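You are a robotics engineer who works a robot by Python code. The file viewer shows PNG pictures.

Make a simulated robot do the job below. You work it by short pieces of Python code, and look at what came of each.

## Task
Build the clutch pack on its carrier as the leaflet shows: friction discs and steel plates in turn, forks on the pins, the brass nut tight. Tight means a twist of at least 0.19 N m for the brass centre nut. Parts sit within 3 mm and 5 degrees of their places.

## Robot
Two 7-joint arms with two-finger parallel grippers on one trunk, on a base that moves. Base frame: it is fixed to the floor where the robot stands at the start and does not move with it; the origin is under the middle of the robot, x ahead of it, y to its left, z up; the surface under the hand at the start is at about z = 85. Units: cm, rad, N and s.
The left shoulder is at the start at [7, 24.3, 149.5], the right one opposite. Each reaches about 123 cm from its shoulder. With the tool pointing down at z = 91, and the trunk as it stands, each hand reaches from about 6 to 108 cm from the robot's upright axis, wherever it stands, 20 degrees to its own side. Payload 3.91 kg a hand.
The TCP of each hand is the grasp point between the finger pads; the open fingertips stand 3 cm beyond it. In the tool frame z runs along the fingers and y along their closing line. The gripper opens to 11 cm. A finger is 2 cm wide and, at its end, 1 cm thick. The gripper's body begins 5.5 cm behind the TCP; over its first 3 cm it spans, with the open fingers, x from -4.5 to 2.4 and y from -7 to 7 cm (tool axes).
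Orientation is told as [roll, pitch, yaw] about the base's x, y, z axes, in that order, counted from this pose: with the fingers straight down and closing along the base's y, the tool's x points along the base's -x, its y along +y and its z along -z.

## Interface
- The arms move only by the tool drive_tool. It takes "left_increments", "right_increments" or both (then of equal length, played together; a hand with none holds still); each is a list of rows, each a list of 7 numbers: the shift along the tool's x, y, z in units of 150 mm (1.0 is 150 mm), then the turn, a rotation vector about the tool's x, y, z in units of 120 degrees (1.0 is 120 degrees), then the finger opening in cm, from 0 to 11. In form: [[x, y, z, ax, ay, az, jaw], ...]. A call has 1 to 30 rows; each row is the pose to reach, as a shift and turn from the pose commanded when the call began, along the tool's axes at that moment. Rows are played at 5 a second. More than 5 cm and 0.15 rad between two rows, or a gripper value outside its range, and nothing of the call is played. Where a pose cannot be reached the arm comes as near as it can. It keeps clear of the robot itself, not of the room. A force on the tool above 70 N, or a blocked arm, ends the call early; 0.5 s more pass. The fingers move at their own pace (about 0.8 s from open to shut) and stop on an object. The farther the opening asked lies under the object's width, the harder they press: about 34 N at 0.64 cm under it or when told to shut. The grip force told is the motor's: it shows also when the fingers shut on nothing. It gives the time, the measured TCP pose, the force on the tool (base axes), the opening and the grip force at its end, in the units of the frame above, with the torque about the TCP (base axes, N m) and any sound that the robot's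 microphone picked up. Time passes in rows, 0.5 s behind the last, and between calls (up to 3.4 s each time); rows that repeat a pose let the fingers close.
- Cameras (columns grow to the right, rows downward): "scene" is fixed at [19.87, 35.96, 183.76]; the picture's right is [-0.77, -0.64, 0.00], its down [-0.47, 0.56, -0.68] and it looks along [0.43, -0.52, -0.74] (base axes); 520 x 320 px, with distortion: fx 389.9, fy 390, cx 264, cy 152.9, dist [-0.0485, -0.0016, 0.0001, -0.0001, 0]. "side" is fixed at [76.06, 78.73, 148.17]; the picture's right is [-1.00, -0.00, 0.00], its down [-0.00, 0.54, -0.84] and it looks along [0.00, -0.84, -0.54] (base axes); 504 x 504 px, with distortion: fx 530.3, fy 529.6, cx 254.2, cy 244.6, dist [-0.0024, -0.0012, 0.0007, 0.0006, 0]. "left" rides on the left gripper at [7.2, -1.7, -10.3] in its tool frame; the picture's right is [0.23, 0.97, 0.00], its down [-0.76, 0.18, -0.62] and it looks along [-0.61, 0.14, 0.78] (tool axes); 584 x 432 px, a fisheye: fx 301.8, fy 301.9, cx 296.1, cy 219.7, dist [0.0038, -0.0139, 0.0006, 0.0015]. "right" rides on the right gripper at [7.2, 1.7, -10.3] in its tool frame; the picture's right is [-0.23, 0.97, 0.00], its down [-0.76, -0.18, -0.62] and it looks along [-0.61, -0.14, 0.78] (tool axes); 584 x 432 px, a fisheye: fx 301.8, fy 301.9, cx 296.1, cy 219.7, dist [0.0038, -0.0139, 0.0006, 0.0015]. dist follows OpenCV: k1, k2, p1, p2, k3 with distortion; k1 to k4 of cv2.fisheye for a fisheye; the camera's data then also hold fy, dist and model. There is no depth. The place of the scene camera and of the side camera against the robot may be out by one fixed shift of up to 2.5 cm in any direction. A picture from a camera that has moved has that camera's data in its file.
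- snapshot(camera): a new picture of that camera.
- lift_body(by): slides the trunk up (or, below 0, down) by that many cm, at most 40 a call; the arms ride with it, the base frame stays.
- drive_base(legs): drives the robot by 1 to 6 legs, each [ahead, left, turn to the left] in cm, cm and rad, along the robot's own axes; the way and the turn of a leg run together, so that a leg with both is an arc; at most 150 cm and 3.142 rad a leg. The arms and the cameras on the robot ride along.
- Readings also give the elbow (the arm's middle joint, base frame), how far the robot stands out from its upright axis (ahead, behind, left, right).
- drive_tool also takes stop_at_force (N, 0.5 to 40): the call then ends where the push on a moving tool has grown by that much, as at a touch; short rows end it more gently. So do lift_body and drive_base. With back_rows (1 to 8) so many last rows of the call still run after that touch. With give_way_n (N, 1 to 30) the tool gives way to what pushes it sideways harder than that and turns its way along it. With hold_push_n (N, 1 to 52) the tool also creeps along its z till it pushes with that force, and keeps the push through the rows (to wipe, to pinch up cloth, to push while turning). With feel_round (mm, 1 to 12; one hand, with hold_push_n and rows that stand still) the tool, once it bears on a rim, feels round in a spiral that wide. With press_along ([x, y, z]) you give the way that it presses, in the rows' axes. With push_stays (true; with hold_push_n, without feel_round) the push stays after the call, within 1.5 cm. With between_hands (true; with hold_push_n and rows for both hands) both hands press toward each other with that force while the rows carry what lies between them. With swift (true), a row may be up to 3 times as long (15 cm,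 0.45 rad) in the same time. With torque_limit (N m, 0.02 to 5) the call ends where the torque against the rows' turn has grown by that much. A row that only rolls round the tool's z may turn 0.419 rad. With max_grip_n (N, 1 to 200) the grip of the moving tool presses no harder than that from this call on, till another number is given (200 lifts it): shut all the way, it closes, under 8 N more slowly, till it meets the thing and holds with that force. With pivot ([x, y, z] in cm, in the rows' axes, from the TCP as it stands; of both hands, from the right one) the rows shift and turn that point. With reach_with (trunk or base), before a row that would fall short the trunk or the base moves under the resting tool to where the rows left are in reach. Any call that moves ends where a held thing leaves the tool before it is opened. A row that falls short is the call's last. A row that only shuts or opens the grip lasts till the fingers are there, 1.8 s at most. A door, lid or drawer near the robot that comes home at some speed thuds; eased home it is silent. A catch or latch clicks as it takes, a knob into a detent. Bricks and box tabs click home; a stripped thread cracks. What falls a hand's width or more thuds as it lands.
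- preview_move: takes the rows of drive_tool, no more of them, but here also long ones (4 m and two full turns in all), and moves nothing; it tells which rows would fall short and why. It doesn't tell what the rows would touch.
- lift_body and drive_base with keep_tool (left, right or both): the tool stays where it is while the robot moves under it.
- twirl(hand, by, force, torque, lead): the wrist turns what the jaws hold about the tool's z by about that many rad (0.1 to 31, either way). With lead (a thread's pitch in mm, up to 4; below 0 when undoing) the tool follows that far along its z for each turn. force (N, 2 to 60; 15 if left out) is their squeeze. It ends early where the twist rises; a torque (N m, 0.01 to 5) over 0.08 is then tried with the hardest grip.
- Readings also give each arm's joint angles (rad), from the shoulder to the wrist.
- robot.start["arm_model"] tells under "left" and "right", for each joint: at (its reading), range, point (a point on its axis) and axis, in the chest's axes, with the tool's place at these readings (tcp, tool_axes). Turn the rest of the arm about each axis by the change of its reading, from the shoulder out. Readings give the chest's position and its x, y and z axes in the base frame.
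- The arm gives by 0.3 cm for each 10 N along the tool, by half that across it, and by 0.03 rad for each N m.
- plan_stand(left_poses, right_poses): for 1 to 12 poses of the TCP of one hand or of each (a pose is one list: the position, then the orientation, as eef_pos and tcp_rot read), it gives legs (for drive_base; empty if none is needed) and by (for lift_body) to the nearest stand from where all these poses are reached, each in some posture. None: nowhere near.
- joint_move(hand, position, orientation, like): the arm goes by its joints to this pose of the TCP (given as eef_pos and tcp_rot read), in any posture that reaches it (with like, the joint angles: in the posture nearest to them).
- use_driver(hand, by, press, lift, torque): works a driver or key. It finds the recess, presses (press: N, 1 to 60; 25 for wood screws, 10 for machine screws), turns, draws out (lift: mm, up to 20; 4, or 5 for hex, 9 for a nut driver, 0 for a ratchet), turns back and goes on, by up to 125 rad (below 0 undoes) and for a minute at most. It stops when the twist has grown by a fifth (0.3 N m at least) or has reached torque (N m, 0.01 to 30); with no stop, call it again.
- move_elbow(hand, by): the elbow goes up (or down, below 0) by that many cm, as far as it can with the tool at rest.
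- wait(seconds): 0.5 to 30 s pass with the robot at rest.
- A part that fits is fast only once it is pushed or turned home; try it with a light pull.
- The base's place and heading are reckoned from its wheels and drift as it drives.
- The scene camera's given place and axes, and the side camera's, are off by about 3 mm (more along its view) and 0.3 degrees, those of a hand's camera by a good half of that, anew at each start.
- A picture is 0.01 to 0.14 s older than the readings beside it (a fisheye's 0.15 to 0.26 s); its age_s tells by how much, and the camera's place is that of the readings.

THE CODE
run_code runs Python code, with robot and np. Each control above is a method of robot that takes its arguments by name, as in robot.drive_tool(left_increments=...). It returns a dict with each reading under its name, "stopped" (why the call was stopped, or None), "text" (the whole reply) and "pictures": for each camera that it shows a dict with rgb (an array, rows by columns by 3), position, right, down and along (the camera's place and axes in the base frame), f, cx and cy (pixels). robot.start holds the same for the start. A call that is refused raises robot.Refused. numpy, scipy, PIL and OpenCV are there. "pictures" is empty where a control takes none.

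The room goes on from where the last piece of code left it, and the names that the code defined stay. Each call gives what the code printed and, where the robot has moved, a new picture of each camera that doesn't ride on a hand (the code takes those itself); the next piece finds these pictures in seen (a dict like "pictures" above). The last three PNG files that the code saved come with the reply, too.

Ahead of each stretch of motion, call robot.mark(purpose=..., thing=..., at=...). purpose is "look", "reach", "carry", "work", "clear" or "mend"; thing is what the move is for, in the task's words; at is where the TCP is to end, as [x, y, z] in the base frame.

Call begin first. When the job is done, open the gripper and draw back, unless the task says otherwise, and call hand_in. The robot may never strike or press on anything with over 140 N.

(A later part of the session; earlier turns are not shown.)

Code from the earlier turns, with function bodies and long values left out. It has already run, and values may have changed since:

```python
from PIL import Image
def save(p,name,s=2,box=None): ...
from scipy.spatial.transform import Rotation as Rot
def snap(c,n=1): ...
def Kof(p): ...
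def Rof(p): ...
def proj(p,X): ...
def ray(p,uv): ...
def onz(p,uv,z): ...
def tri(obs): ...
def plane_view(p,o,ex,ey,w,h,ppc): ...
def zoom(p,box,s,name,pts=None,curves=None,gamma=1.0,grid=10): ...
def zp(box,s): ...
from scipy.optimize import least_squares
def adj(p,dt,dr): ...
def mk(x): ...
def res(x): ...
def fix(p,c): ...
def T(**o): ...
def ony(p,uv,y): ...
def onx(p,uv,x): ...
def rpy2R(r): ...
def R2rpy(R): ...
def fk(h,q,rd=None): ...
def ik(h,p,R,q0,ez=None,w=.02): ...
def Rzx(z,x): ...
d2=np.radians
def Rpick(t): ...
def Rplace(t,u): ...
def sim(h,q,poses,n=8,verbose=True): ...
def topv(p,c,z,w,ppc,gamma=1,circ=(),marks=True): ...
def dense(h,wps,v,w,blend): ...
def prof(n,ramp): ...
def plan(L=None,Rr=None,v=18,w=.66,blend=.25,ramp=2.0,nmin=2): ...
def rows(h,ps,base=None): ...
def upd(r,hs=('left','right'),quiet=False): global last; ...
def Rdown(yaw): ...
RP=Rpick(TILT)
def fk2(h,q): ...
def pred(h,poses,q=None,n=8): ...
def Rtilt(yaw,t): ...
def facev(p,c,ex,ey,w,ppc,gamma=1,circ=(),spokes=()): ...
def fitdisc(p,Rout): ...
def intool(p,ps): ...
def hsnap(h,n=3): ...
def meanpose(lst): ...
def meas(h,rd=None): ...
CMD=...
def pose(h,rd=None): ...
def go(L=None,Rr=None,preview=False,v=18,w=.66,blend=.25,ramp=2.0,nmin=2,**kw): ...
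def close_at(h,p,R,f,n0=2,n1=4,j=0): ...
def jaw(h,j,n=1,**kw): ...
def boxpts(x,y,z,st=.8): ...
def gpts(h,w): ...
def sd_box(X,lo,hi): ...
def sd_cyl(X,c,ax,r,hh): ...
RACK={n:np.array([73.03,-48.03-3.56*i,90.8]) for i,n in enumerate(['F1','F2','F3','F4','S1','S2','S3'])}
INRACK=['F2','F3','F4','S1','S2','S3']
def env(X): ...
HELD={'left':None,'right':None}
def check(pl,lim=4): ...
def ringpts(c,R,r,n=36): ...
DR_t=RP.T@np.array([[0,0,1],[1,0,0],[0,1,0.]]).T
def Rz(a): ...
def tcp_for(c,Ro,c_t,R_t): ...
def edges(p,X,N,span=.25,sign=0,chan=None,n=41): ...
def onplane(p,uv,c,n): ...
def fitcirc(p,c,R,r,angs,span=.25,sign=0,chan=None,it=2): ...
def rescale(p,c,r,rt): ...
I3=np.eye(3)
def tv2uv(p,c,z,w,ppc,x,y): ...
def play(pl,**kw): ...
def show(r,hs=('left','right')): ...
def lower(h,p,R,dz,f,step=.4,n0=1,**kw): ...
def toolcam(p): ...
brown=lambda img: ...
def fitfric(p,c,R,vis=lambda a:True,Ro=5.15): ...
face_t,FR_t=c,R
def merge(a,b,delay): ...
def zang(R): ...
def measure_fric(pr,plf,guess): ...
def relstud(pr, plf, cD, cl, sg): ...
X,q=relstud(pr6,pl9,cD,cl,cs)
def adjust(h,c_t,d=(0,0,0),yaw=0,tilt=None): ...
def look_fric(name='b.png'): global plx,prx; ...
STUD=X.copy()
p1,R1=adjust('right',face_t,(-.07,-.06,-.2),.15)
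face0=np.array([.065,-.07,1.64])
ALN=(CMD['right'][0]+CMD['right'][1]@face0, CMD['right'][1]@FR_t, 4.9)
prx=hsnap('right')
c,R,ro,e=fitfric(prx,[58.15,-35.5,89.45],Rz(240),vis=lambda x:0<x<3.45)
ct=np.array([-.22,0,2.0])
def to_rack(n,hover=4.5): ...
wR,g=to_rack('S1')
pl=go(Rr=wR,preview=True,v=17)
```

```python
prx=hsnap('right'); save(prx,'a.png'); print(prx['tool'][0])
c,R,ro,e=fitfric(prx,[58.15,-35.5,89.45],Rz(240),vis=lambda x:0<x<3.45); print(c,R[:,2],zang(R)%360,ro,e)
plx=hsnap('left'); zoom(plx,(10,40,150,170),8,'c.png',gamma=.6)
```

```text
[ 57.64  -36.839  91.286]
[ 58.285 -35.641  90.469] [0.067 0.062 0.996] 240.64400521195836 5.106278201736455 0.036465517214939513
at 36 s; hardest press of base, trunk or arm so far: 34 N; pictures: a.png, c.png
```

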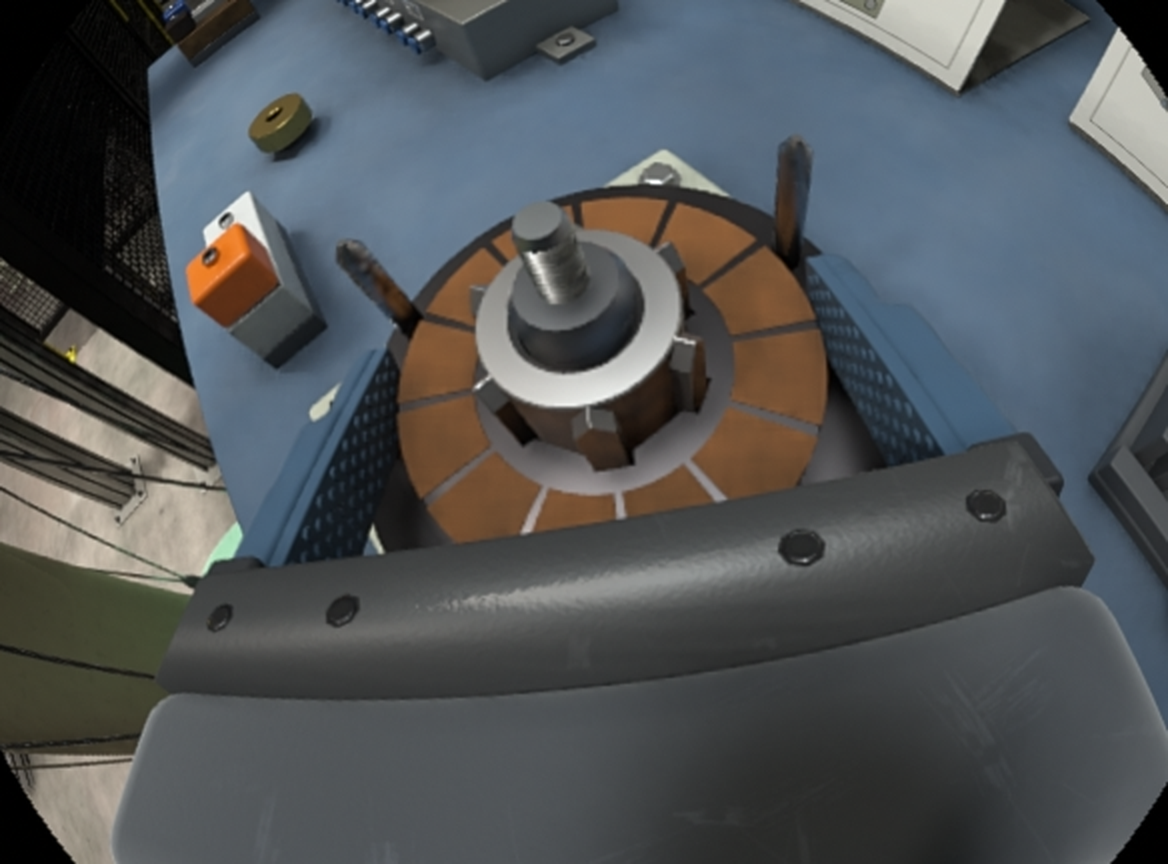

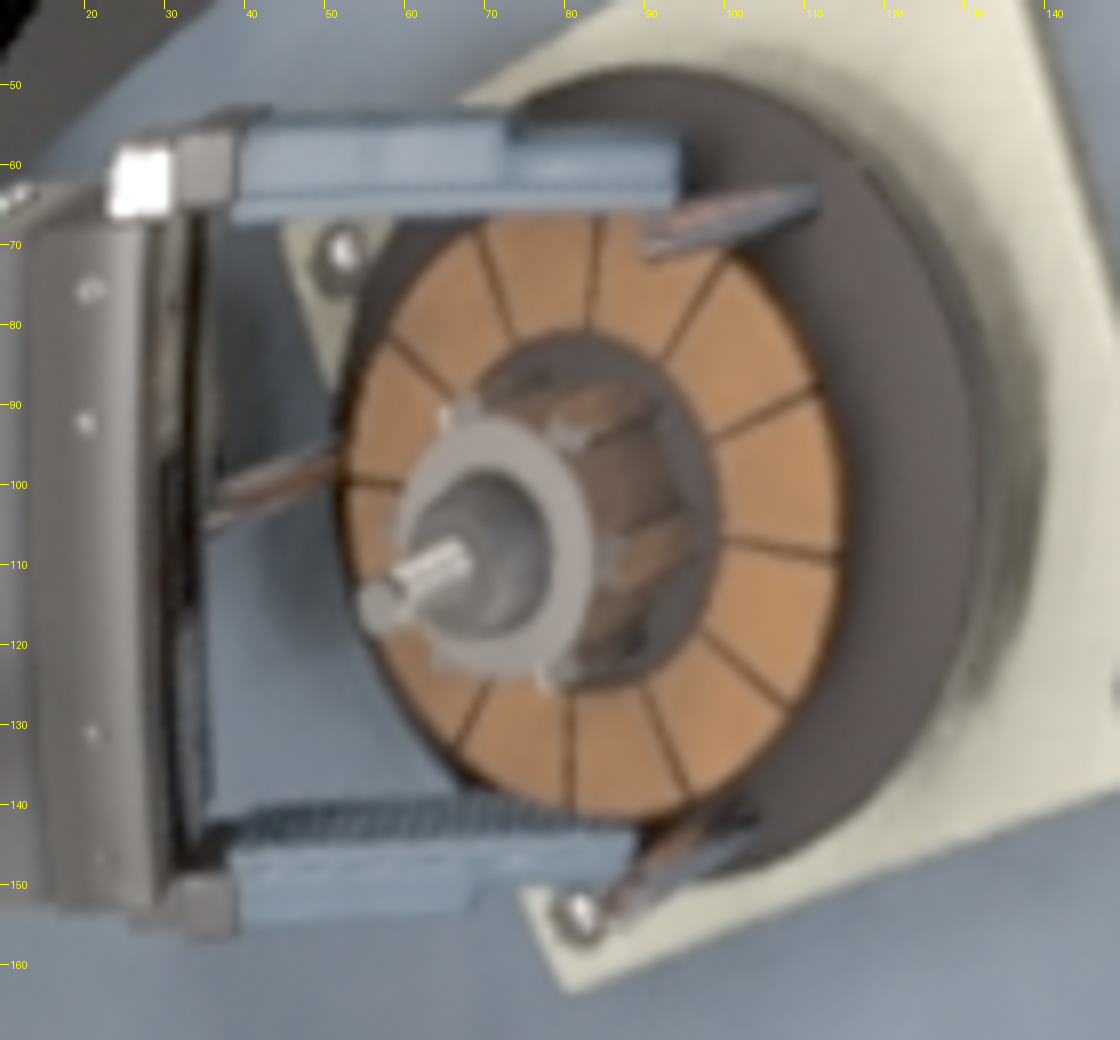

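```python
def rest(hs=('right',),s=.5): return upd(robot.wait(seconds=s),hs)
rest()
prx=hsnap('right'); save(prx,'a.png'); print(prx['tool'][0])
plx=hsnap('left'); zoom(plx,(10,40,150,170),8,'c.png',gamma=.6)
c,r_,e=fitcirc(plx,[58.05,-35.65,89.1],I3,7,np.arange(20,200,3),span=.3,sign=1); print('rim',c,r_,e)
Image.fromarray(np.hstack([topv(p,cc,89.5,16,45,.6,(3.1,5.2,)) for p,cc in ((prx,STUD),(plx,c))])).save('b.png')
```

```text
t 36.3 stopped:  {'hardest press of base, trunk or arm so far': '34 N', 'stops so far': 1}
  right [57.68, -36.83, 91.41] [0.001, 1.048, -2.097] F [0.6, 0.1, -0.1] [0.11, -0.42, -0.16] T [0.04, 0.02, -0.01] w 11.0 0.0 
     q [-0.194, 0.241, 0.318, 1.838, 1.293, -1.395, 1.84] elb [0.54, -38.14, 97.99]
[ 57.639 -36.846  91.277]
rim [ 58.054 -35.671  89.1  ] 6.9515241039397075 0.1086428287418384
at 36 s; hardest press of base, trunk or arm so far: 34 N; pictures: scene, side, a.png, c.png, b.png
```

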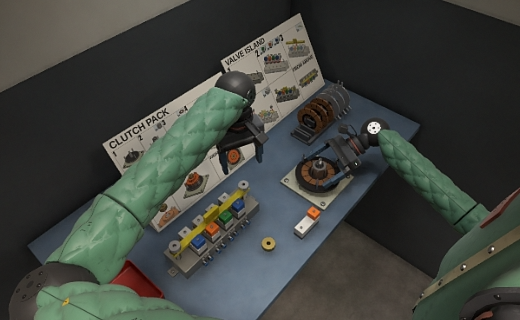

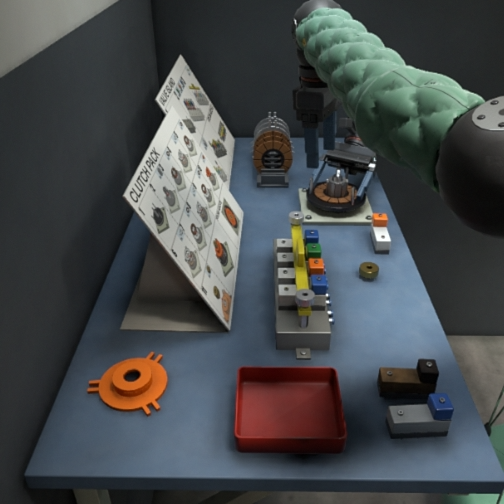

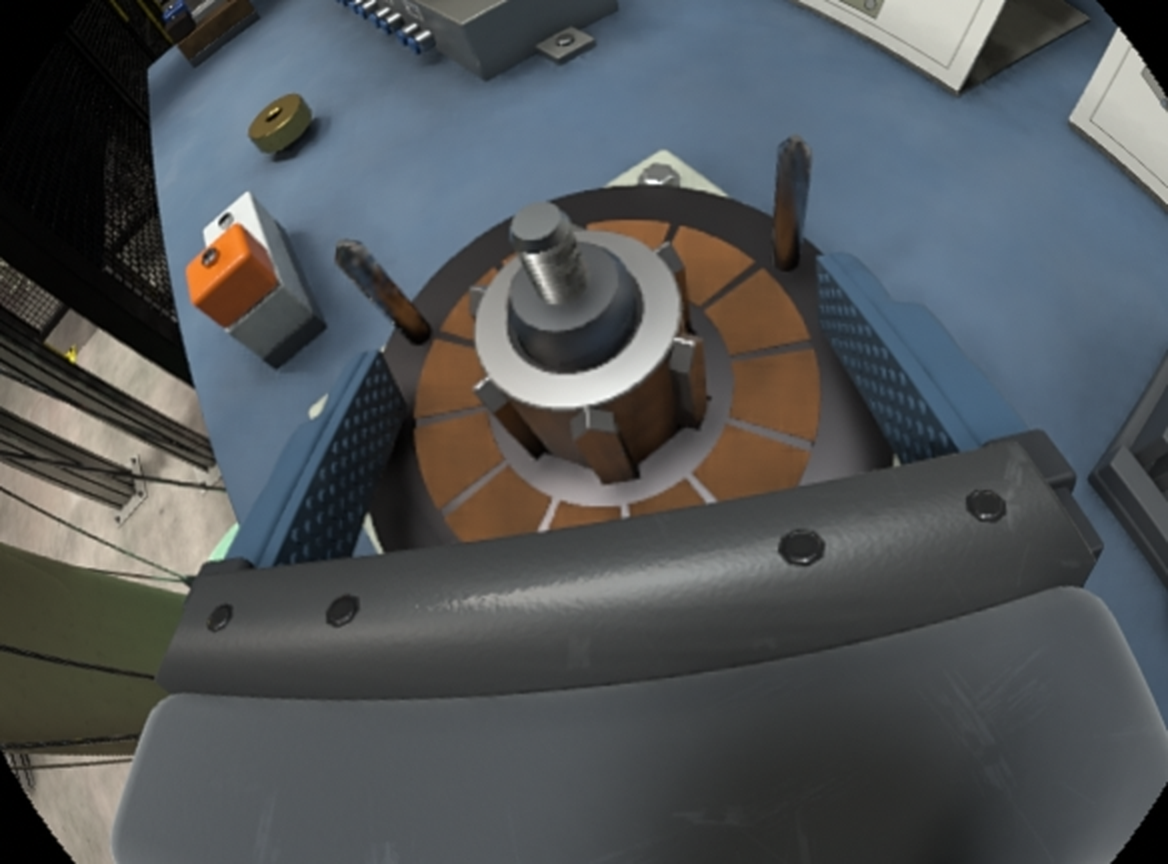

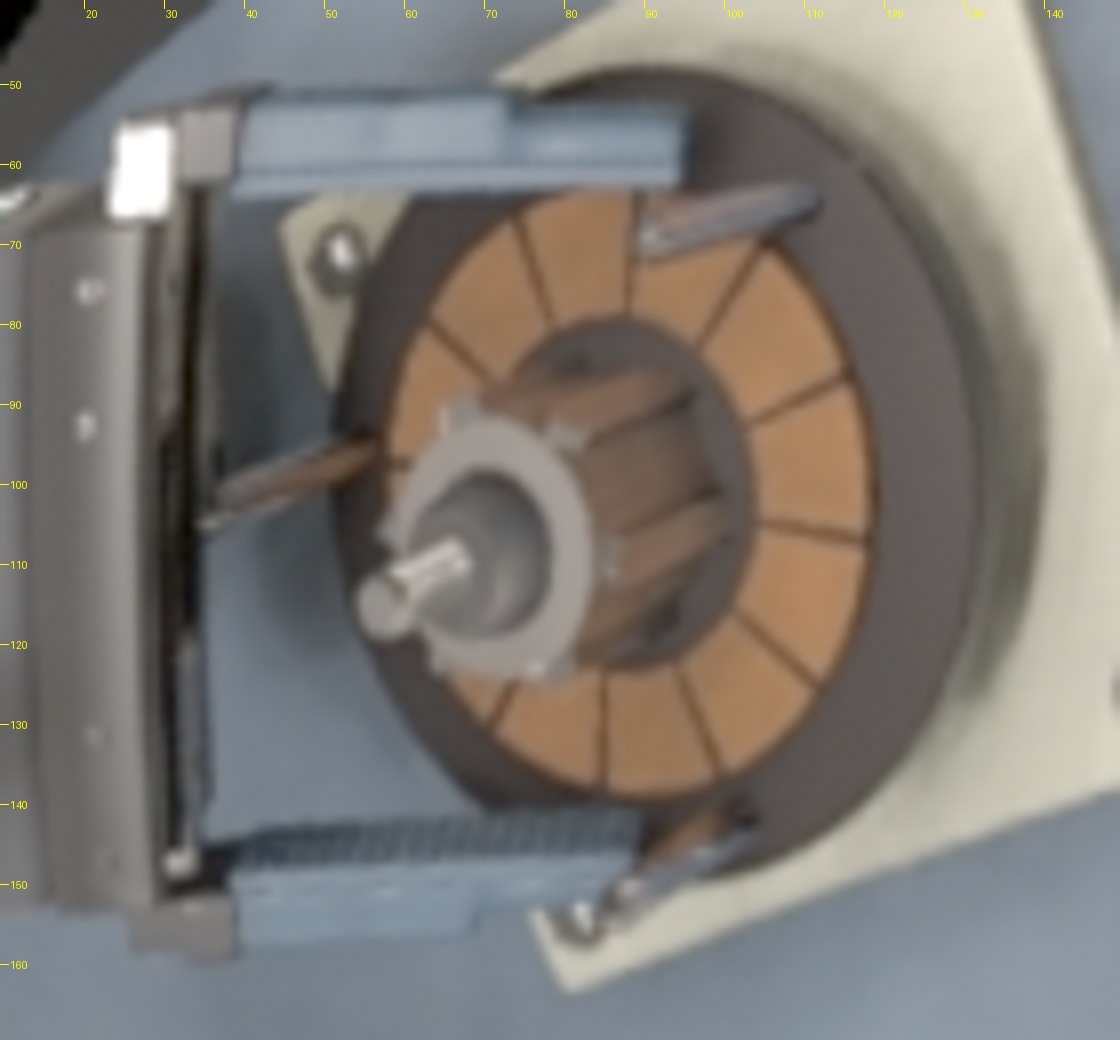

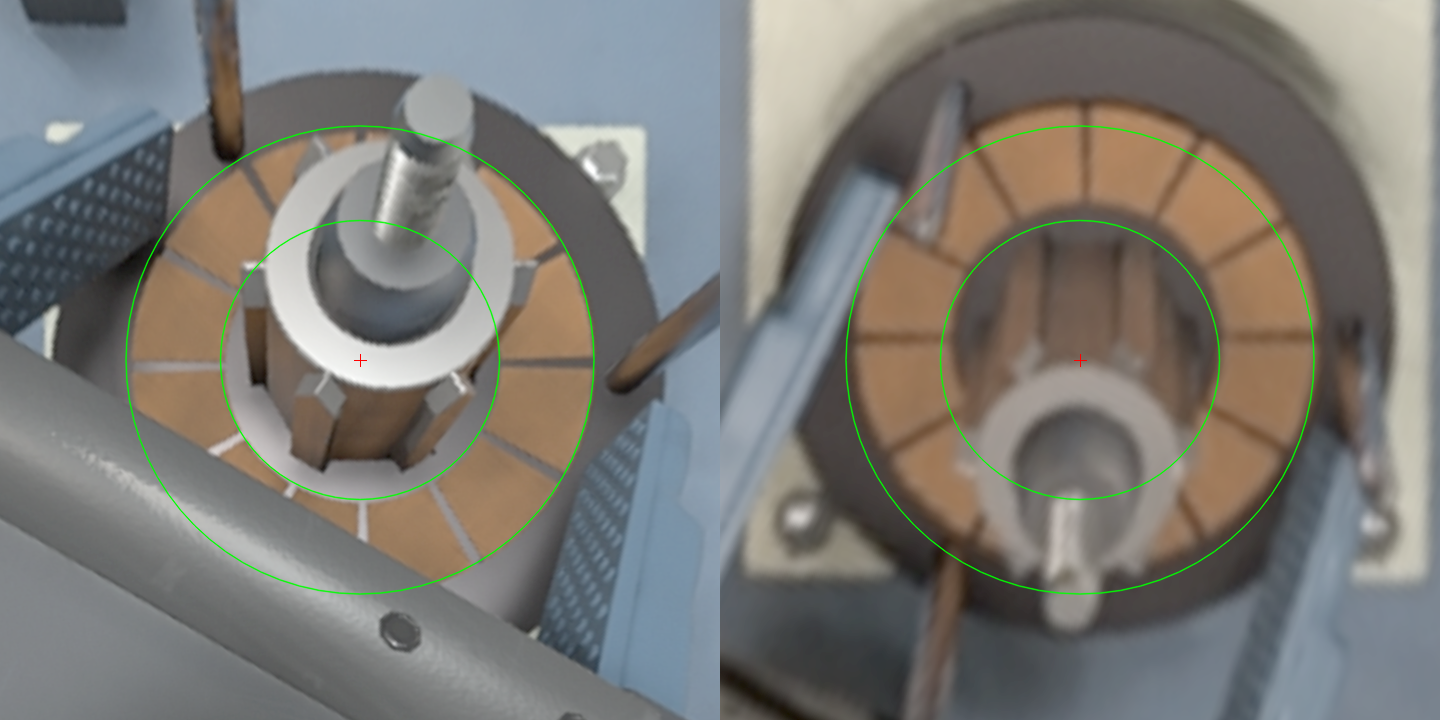

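```python
LREF=[plx]; RREF=[prx]
robot.mark(purpose='reach',thing='first steel plate',at=list(g))
r=go(Rr=wR,v=17,ramp=2.5); rest()
prx=hsnap('right'); save(prx,'a.png'); print(prx['tool'][0],CMD['right'][0])
Image.fromarray(np.hstack([facev(prx,RACK[n]+[0,.2,0],[1,0,0],[0,0,1],15,52,.5,(2.7,3.07,5.15)) for n in ('F4','S1')])).save('b.png')
```

```text
t 41.0 stopped:  {'hardest press of base, trunk or arm so far': '34 N', 'stops so far': 1}
  right [73.04, -61.24, 96.76] [-0.005, -0.527, -1.569] F [0.2, -1.1, -0.5]  T [-0.02, -0.03, -0.01] w 11.0 0.0 
     q [0.356, 0.82, -0.435, 1.567, 0.363, -1.731, 1.812] elb [23.55, -63.01, 115.32]
t 41.5 stopped:  {'hardest press of base, trunk or arm so far': '34 N', 'stops so far': 1}
  right [73.23, -61.25, 96.74] [-0.004, -0.527, -1.569] F [-0.2, 0.6, -0.8] [-0.14, -0.26, 0.03] T [0.0, -0.02, -0.02] w 11.0 0.1 
     q [0.358, 0.82, -0.435, 1.566, 0.363, -1.731, 1.81] elb [23.51, -62.86, 115.21]
[ 73.055 -61.183  96.73 ] [ 73.014 -61.079  96.922]
at 41 s; hardest press of base, trunk or arm so far: 34 N; pictures: scene, side, a.png, b.png
```

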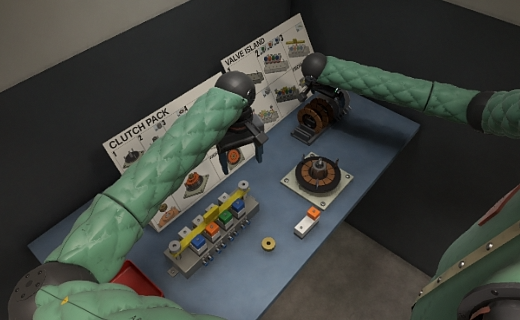

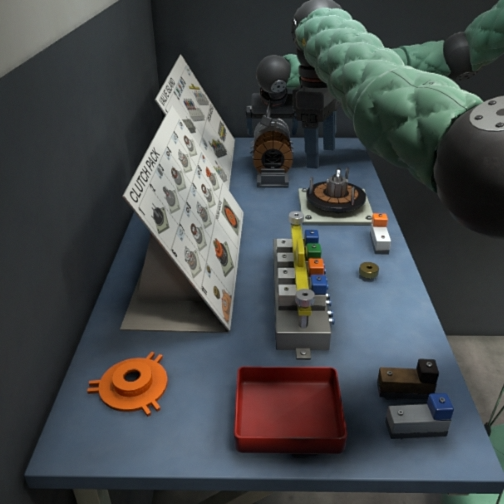

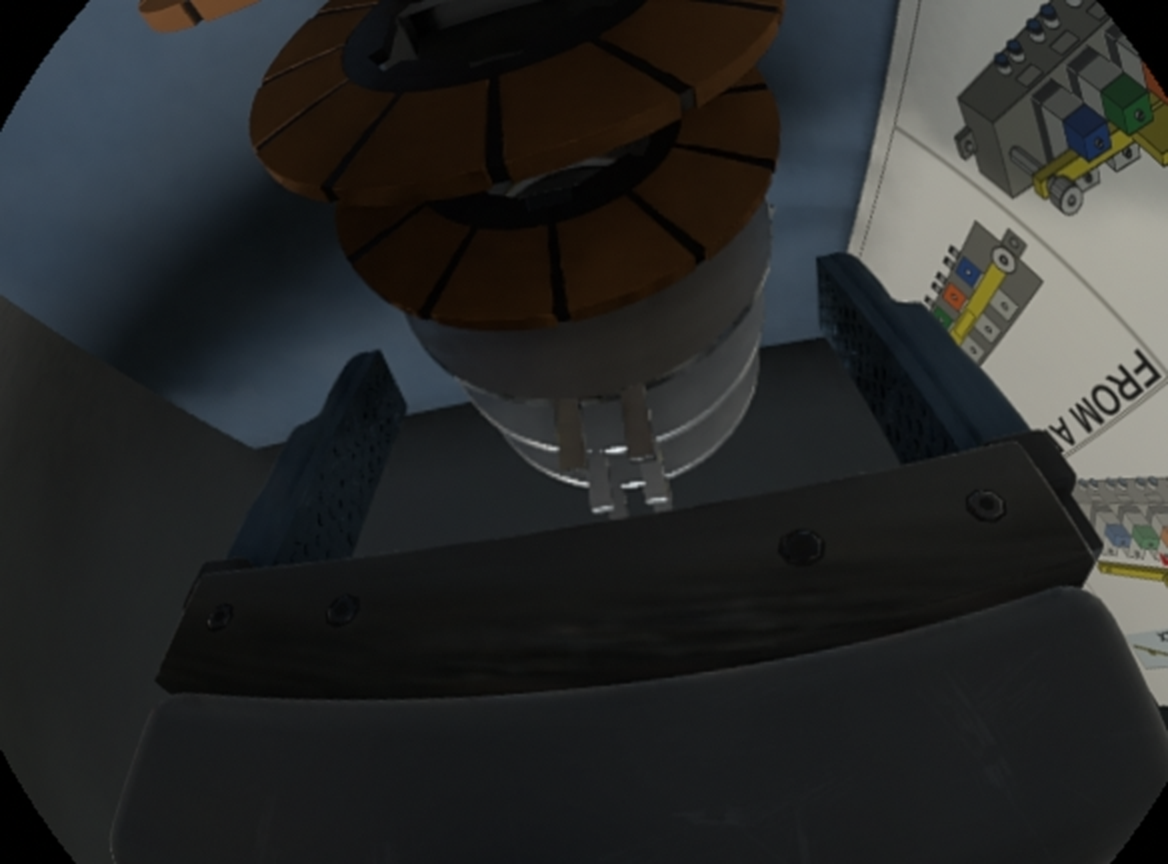

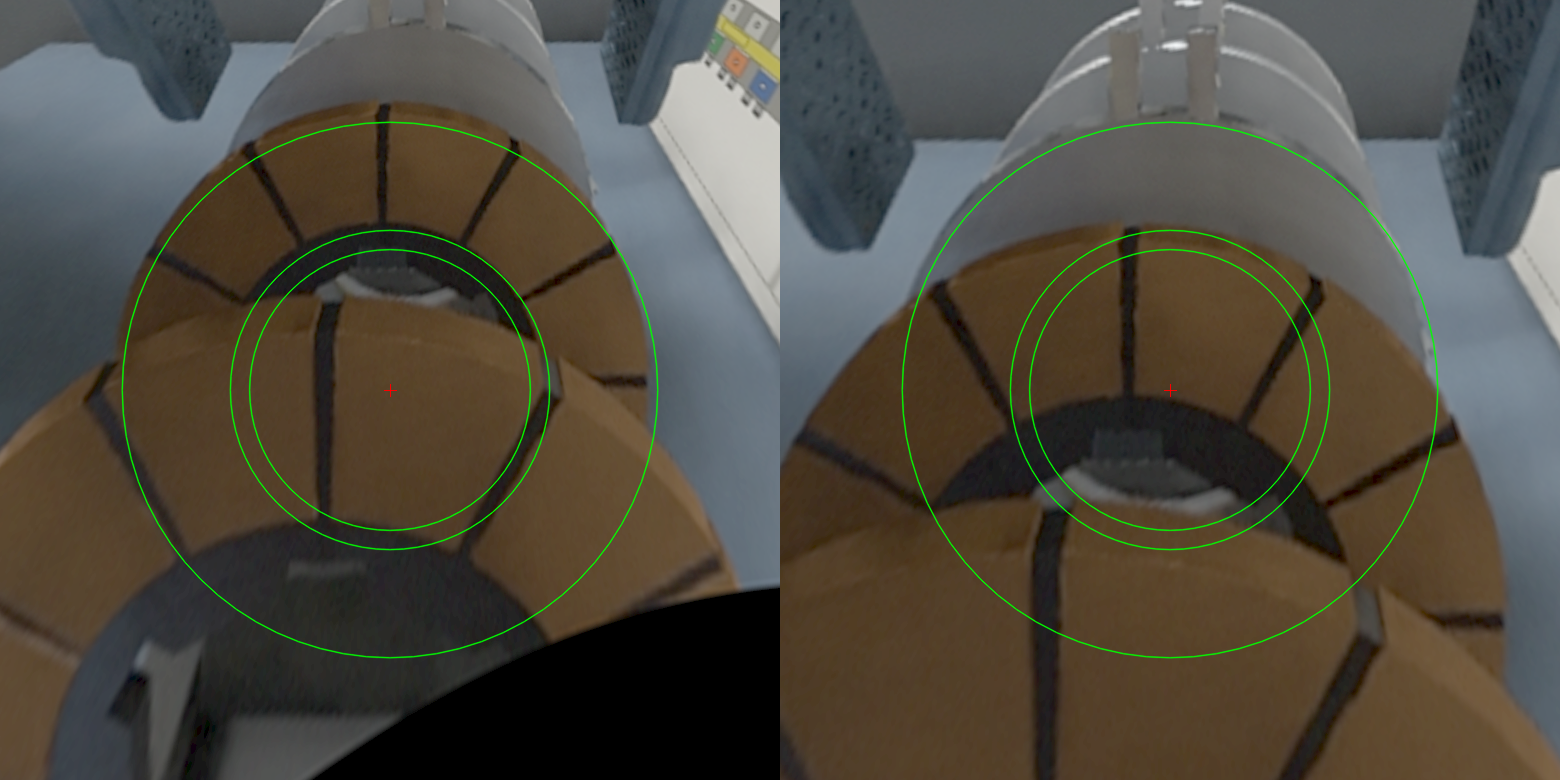

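```python
def fv2uv(p,c,ex,ey,w,ppc,x,y): return proj(p,np.array(c)+np.array(ex)*(x/ppc-w/2)+np.array(ey)*(w/2-y/ppc))
U=lambda x,y:fv2uv(prx,RACK['F4']+[0,.2,0],[1,0,0],[0,0,1],15,52,x,y)
def fitpts(p,pts,c0):
    def f(x): return np.concatenate([proj(p,x+rad*np.array([np.cos(d2(a)),0,np.sin(d2(a))]))-uv for a,rad,uv in pts])
    s=least_squares(f,c0); return s.x,np.sqrt(np.mean(s.fun**2))
print('F4',fitpts(prx,[(150,3.1,U(242,301)),(30,3.1,U(525,299)),(120,3.1,U(301,243)),(60,3.1,U(464,243)),(90,3.1,U(382,221)),(0,5.2,U(648,381)),(30,5.2,U(612,247)),(60,5.2,U(514,151)),(90,5.2,U(382,118)),(120,5.2,U(248,154)),(150,5.2,U(150,253))],RACK['F4']))
print('F3',fitpts(prx,[(90,3.1,U(324,518)),(60,3.1,U(467,553)),(120,3.1,U(185,558)),(90,5.2,U(325,335)),(60,5.2,U(556,398)),(120,5.2,U(95,400))],RACK['F3']))
print(RACK['F3'],RACK['F4'],RACK['S1'])
Image.fromarray(facev(prx,RACK['S1']+[0,.2,4],[1,0,0],[0,0,1],11,100,.5)).save('b.png')
```

```text
F4 (array([ 72.864, -58.627,  90.803]), np.float64(0.9188380579995016))
F3 (array([ 72.915, -54.995,  90.843]), np.float64(0.7079177945758274))
[ 73.057 -55.15   90.8  ] [ 73.036 -58.71   90.8  ] [ 73.014 -62.27   90.8  ]
at 41 s; hardest press of base, trunk or arm so far: 34 N; pictures: b.png
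```

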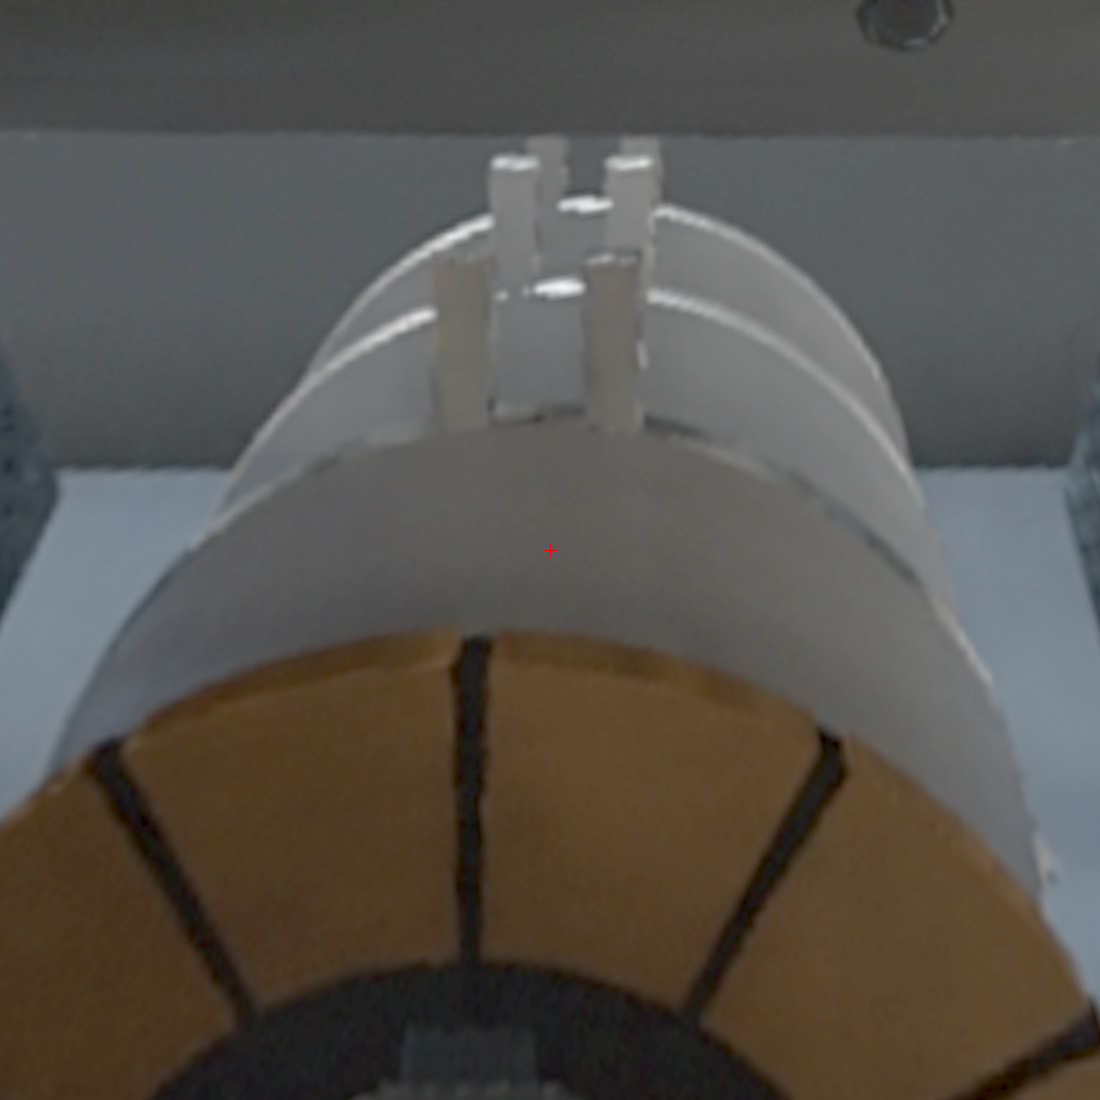

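```python
FW=np.array([-.07,-.068,1.88])
def grasp_rack(face,p):
    d=np.array(face)-RP@FW-p['tool'][0]; p0=CMD['right'][0]; print('delta',d)
    r=go(Rr=[(p0+[d[0],d[1],-1.5],RP),(p0+d,RP)],v=4,stop_at_force=5)
    if r['stopped']: return False
    r=close_at('right',*CMD['right'],30,n0=0,n1=4); return True
ok=grasp_rack([72.86,-62.25,90.8],prx)
prx=hsnap('right'); zoom(prx,(60,20,520,320),3,'a.png',gamma=.5,grid=20)
```

```text
delta [-0.127 -0.066 -4.337]
t 43.8 stopped:  {'hardest press of base, trunk or arm so far': '34 N', 'stops so far': 1}
  right [73.1, -61.31, 92.5] [-0.005, -0.527, -1.569] F [0.3, 0.2, 0.8]  T [-0.01, -0.02, 0.03] w 11.0 0.1 
     q [0.34, 0.791, -0.447, 1.51, 0.332, -1.672, 1.815] elb [23.24, -61.3, 113.83]
t 45.2 stopped:  {'hardest press of base, trunk or arm so far': '34 N', 'stops so far': 1}
  right [73.12, -61.33, 92.5] [-0.009, -0.523, -1.562] F [-0.5, 1.3, -1.1] [-0.58, 0.24, 0.03] T [0.07, 0.01, 0.0] w 10.27 30.4 
     q [0.34, 0.791, -0.445, 1.506, 0.337, -1.674, 1.81] elb [23.25, -61.53, 113.54]
at 45 s; hardest press of base, trunk or arm so far: 34 N; pictures: scene, side, a.png
```

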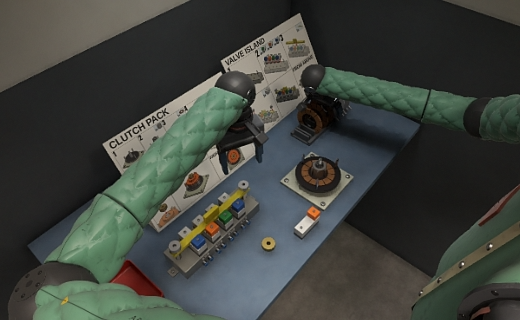

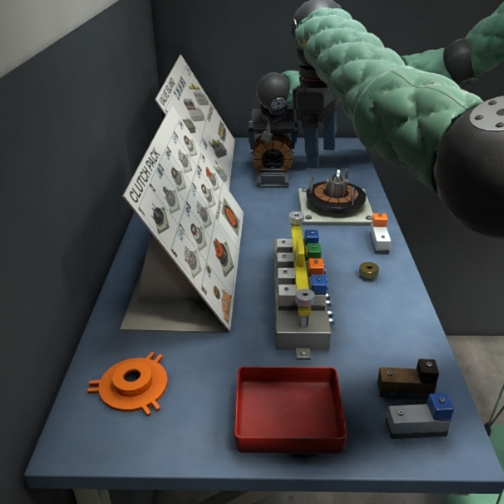

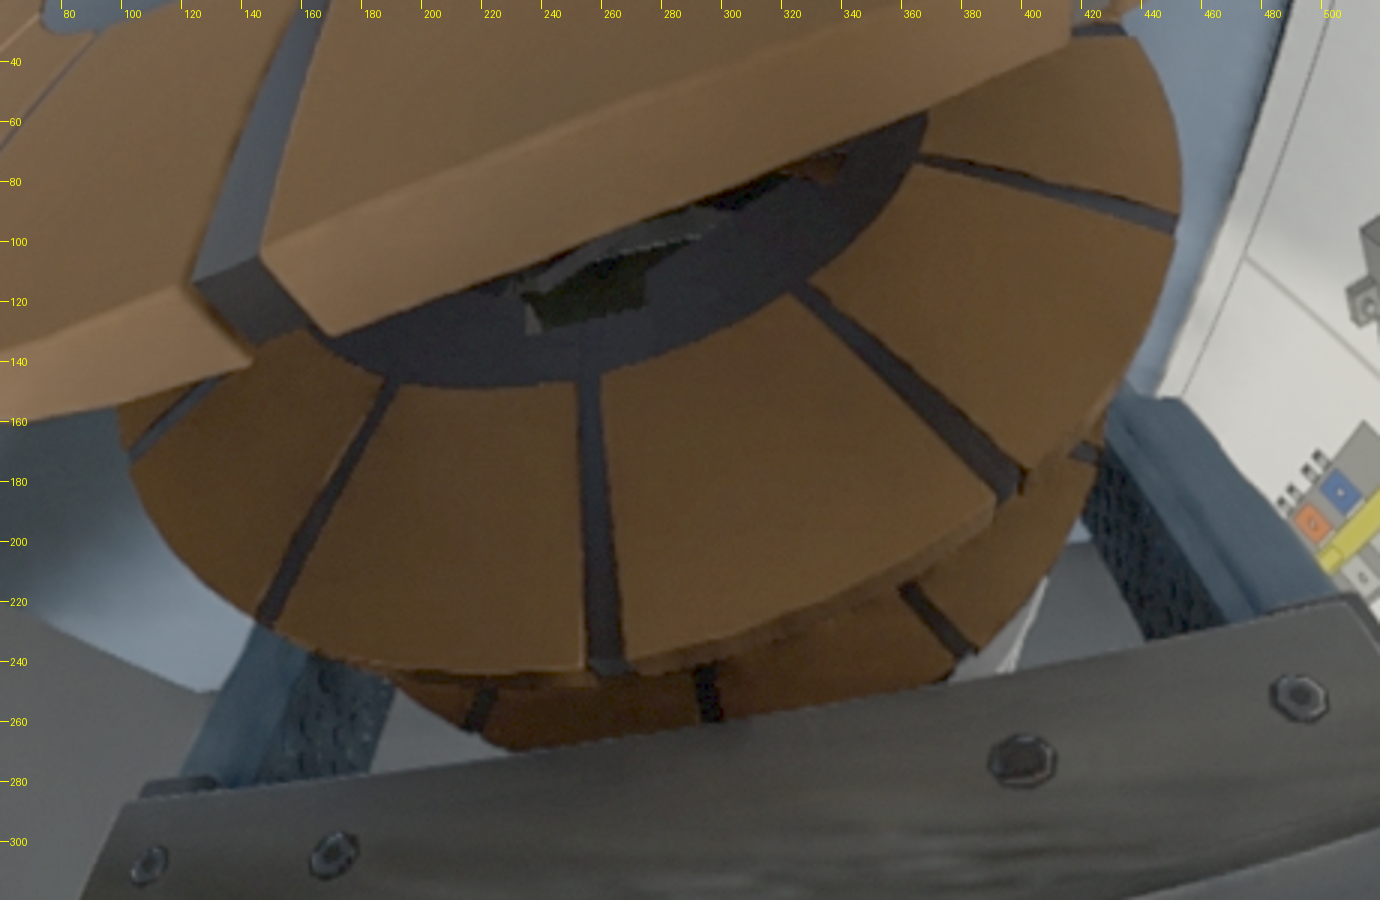

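```python
def platepts(c,R,steel):
    X=[ringpts(c,R,5.2)]
    if steel:
        for a in (0,120,240): X.append(np.array(c)+np.array([[rr,s,0] for rr in (6,6.9) for s in (-1,1)])@Rz(a).T@np.array(R).T)
    return np.vstack(X)
INRACK.remove('S1'); HELD['right']=platepts(FW-.17*DR_t[:,2],DR_t,True)
def to_carrier(zf,c_t=FW,R_t=DR_t):
    p,R=CMD['right']; pT,RT=tcp_for([ALN[0][0],ALN[0][1],zf],Rz(240.2),c_t,R_t)
    return [(p+[0,0,13],R),(pT+[1,-3,100.5+1.5-pT[2]],RT),(pT+[0,0,99-pT[2]],RT),(pT,RT)]
wR=to_carrier(94.8); pl=go(Rr=wR,preview=True,v=15,ramp=3); check(pl)
```

```text
23 every row is in reach
{('right', 'fing', 'rack'): (2.04, 0), ('right', 'fing', 'discs'): (0.94, 0), ('right', 'body', 'discs'): (1.18, 0), ('right', 'cam', 'discs'): (1.64, 0), ('right', 'held', 'table'): (0.87, 0), ('right', 'held', 'rack'): (-1.59, 0), ('right', 'held', 'discs'): (2.48, 8), ('LR',): (20.34, 19, 'fing', 'held'), ('right', 'held', 'carrier'): (3.8, 20), ('right', 'fing', 'carrier'): (3.36, 19), ('right', 'fing', 'pins'): (1.8, 22), ('right', 'held', 'pins'): (1.2, 22), ('right', 'body', 'pins'): (3.15, 22)}
right elbow y range -64.2 -37.1 end [  0.893 -37.106  97.301] qmin [-0.183  0.218 -0.44   1.523  0.343 -1.854  1.793] qmax [ 0.371  0.859  0.39   1.974  1.294 -1.479  2.022]
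at 45 s; hardest press of base, trunk or arm so far: 34 N; pictures: scene, side
```

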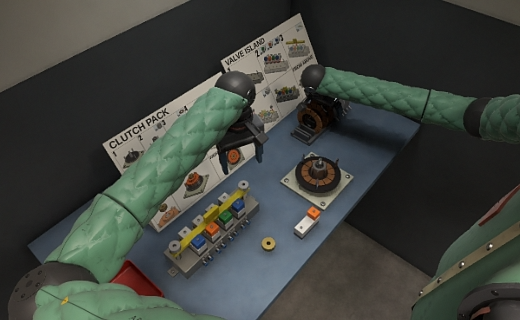

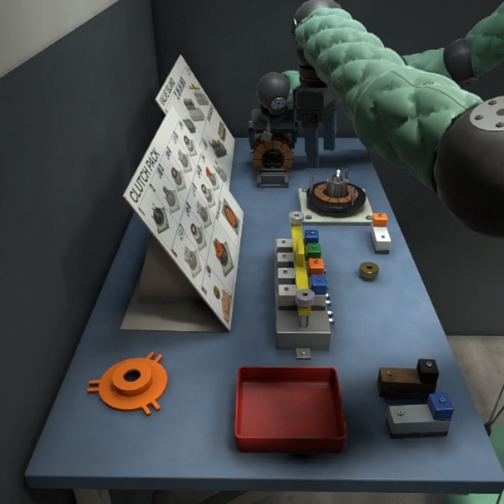

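```python
robot.mark(purpose='carry',thing='first steel plate',at=list(wR[-1][0]-[0,0,3.8]))
r=go(Rr=wR,v=15,ramp=3); rest()
prx=hsnap('right'); plx=hsnap('left'); save(prx,'a.png'); zoom(plx,(10,40,150,170),8,'c.png',gamma=.6)
pt,Rt=prx['tool']; c0=pt+Rt@FW; R0s=Rt@DR_t; print(c0,zang(R0s))
Image.fromarray(facev(prx,c0,R0s[:,0],R0s[:,1],15,75,.7,(2.8,5.2),[(a,5,7.3) for a in (120,240)])).save('b.png')
```

```text
t 50.1 stopped:  {'hardest press of base, trunk or arm so far': '34 N', 'stops so far': 1}
  right [57.34, -36.88, 95.79] [-0.007, 1.041, -2.099] F [-0.1, 0.6, -2.5]  T [-0.04, -0.01, -0.02] w 10.27 30.4 
     q [-0.19, 0.25, 0.339, 1.918, 1.292, -1.442, 1.922] elb [0.65, -38.79, 97.65]
t 50.6 stopped:  {'hardest press of base, trunk or arm so far': '34 N', 'stops so far': 1}
  right [57.35, -36.88, 95.83] [-0.007, 1.041, -2.098] F [0.7, 0.3, -2.1] [0.44, 0.14, -1.67] T [-0.06, 0.01, 0.0] w 10.27 30.5 
     q [-0.19, 0.25, 0.339, 1.92, 1.292, -1.443, 1.922] elb [0.65, -38.79, 97.65]
[ 58.116 -35.557  94.903] -119.70723810960935
at 51 s; hardest press of base, trunk or arm so far: 34 N; pictures: scene, side, a.png, c.png, b.png
```

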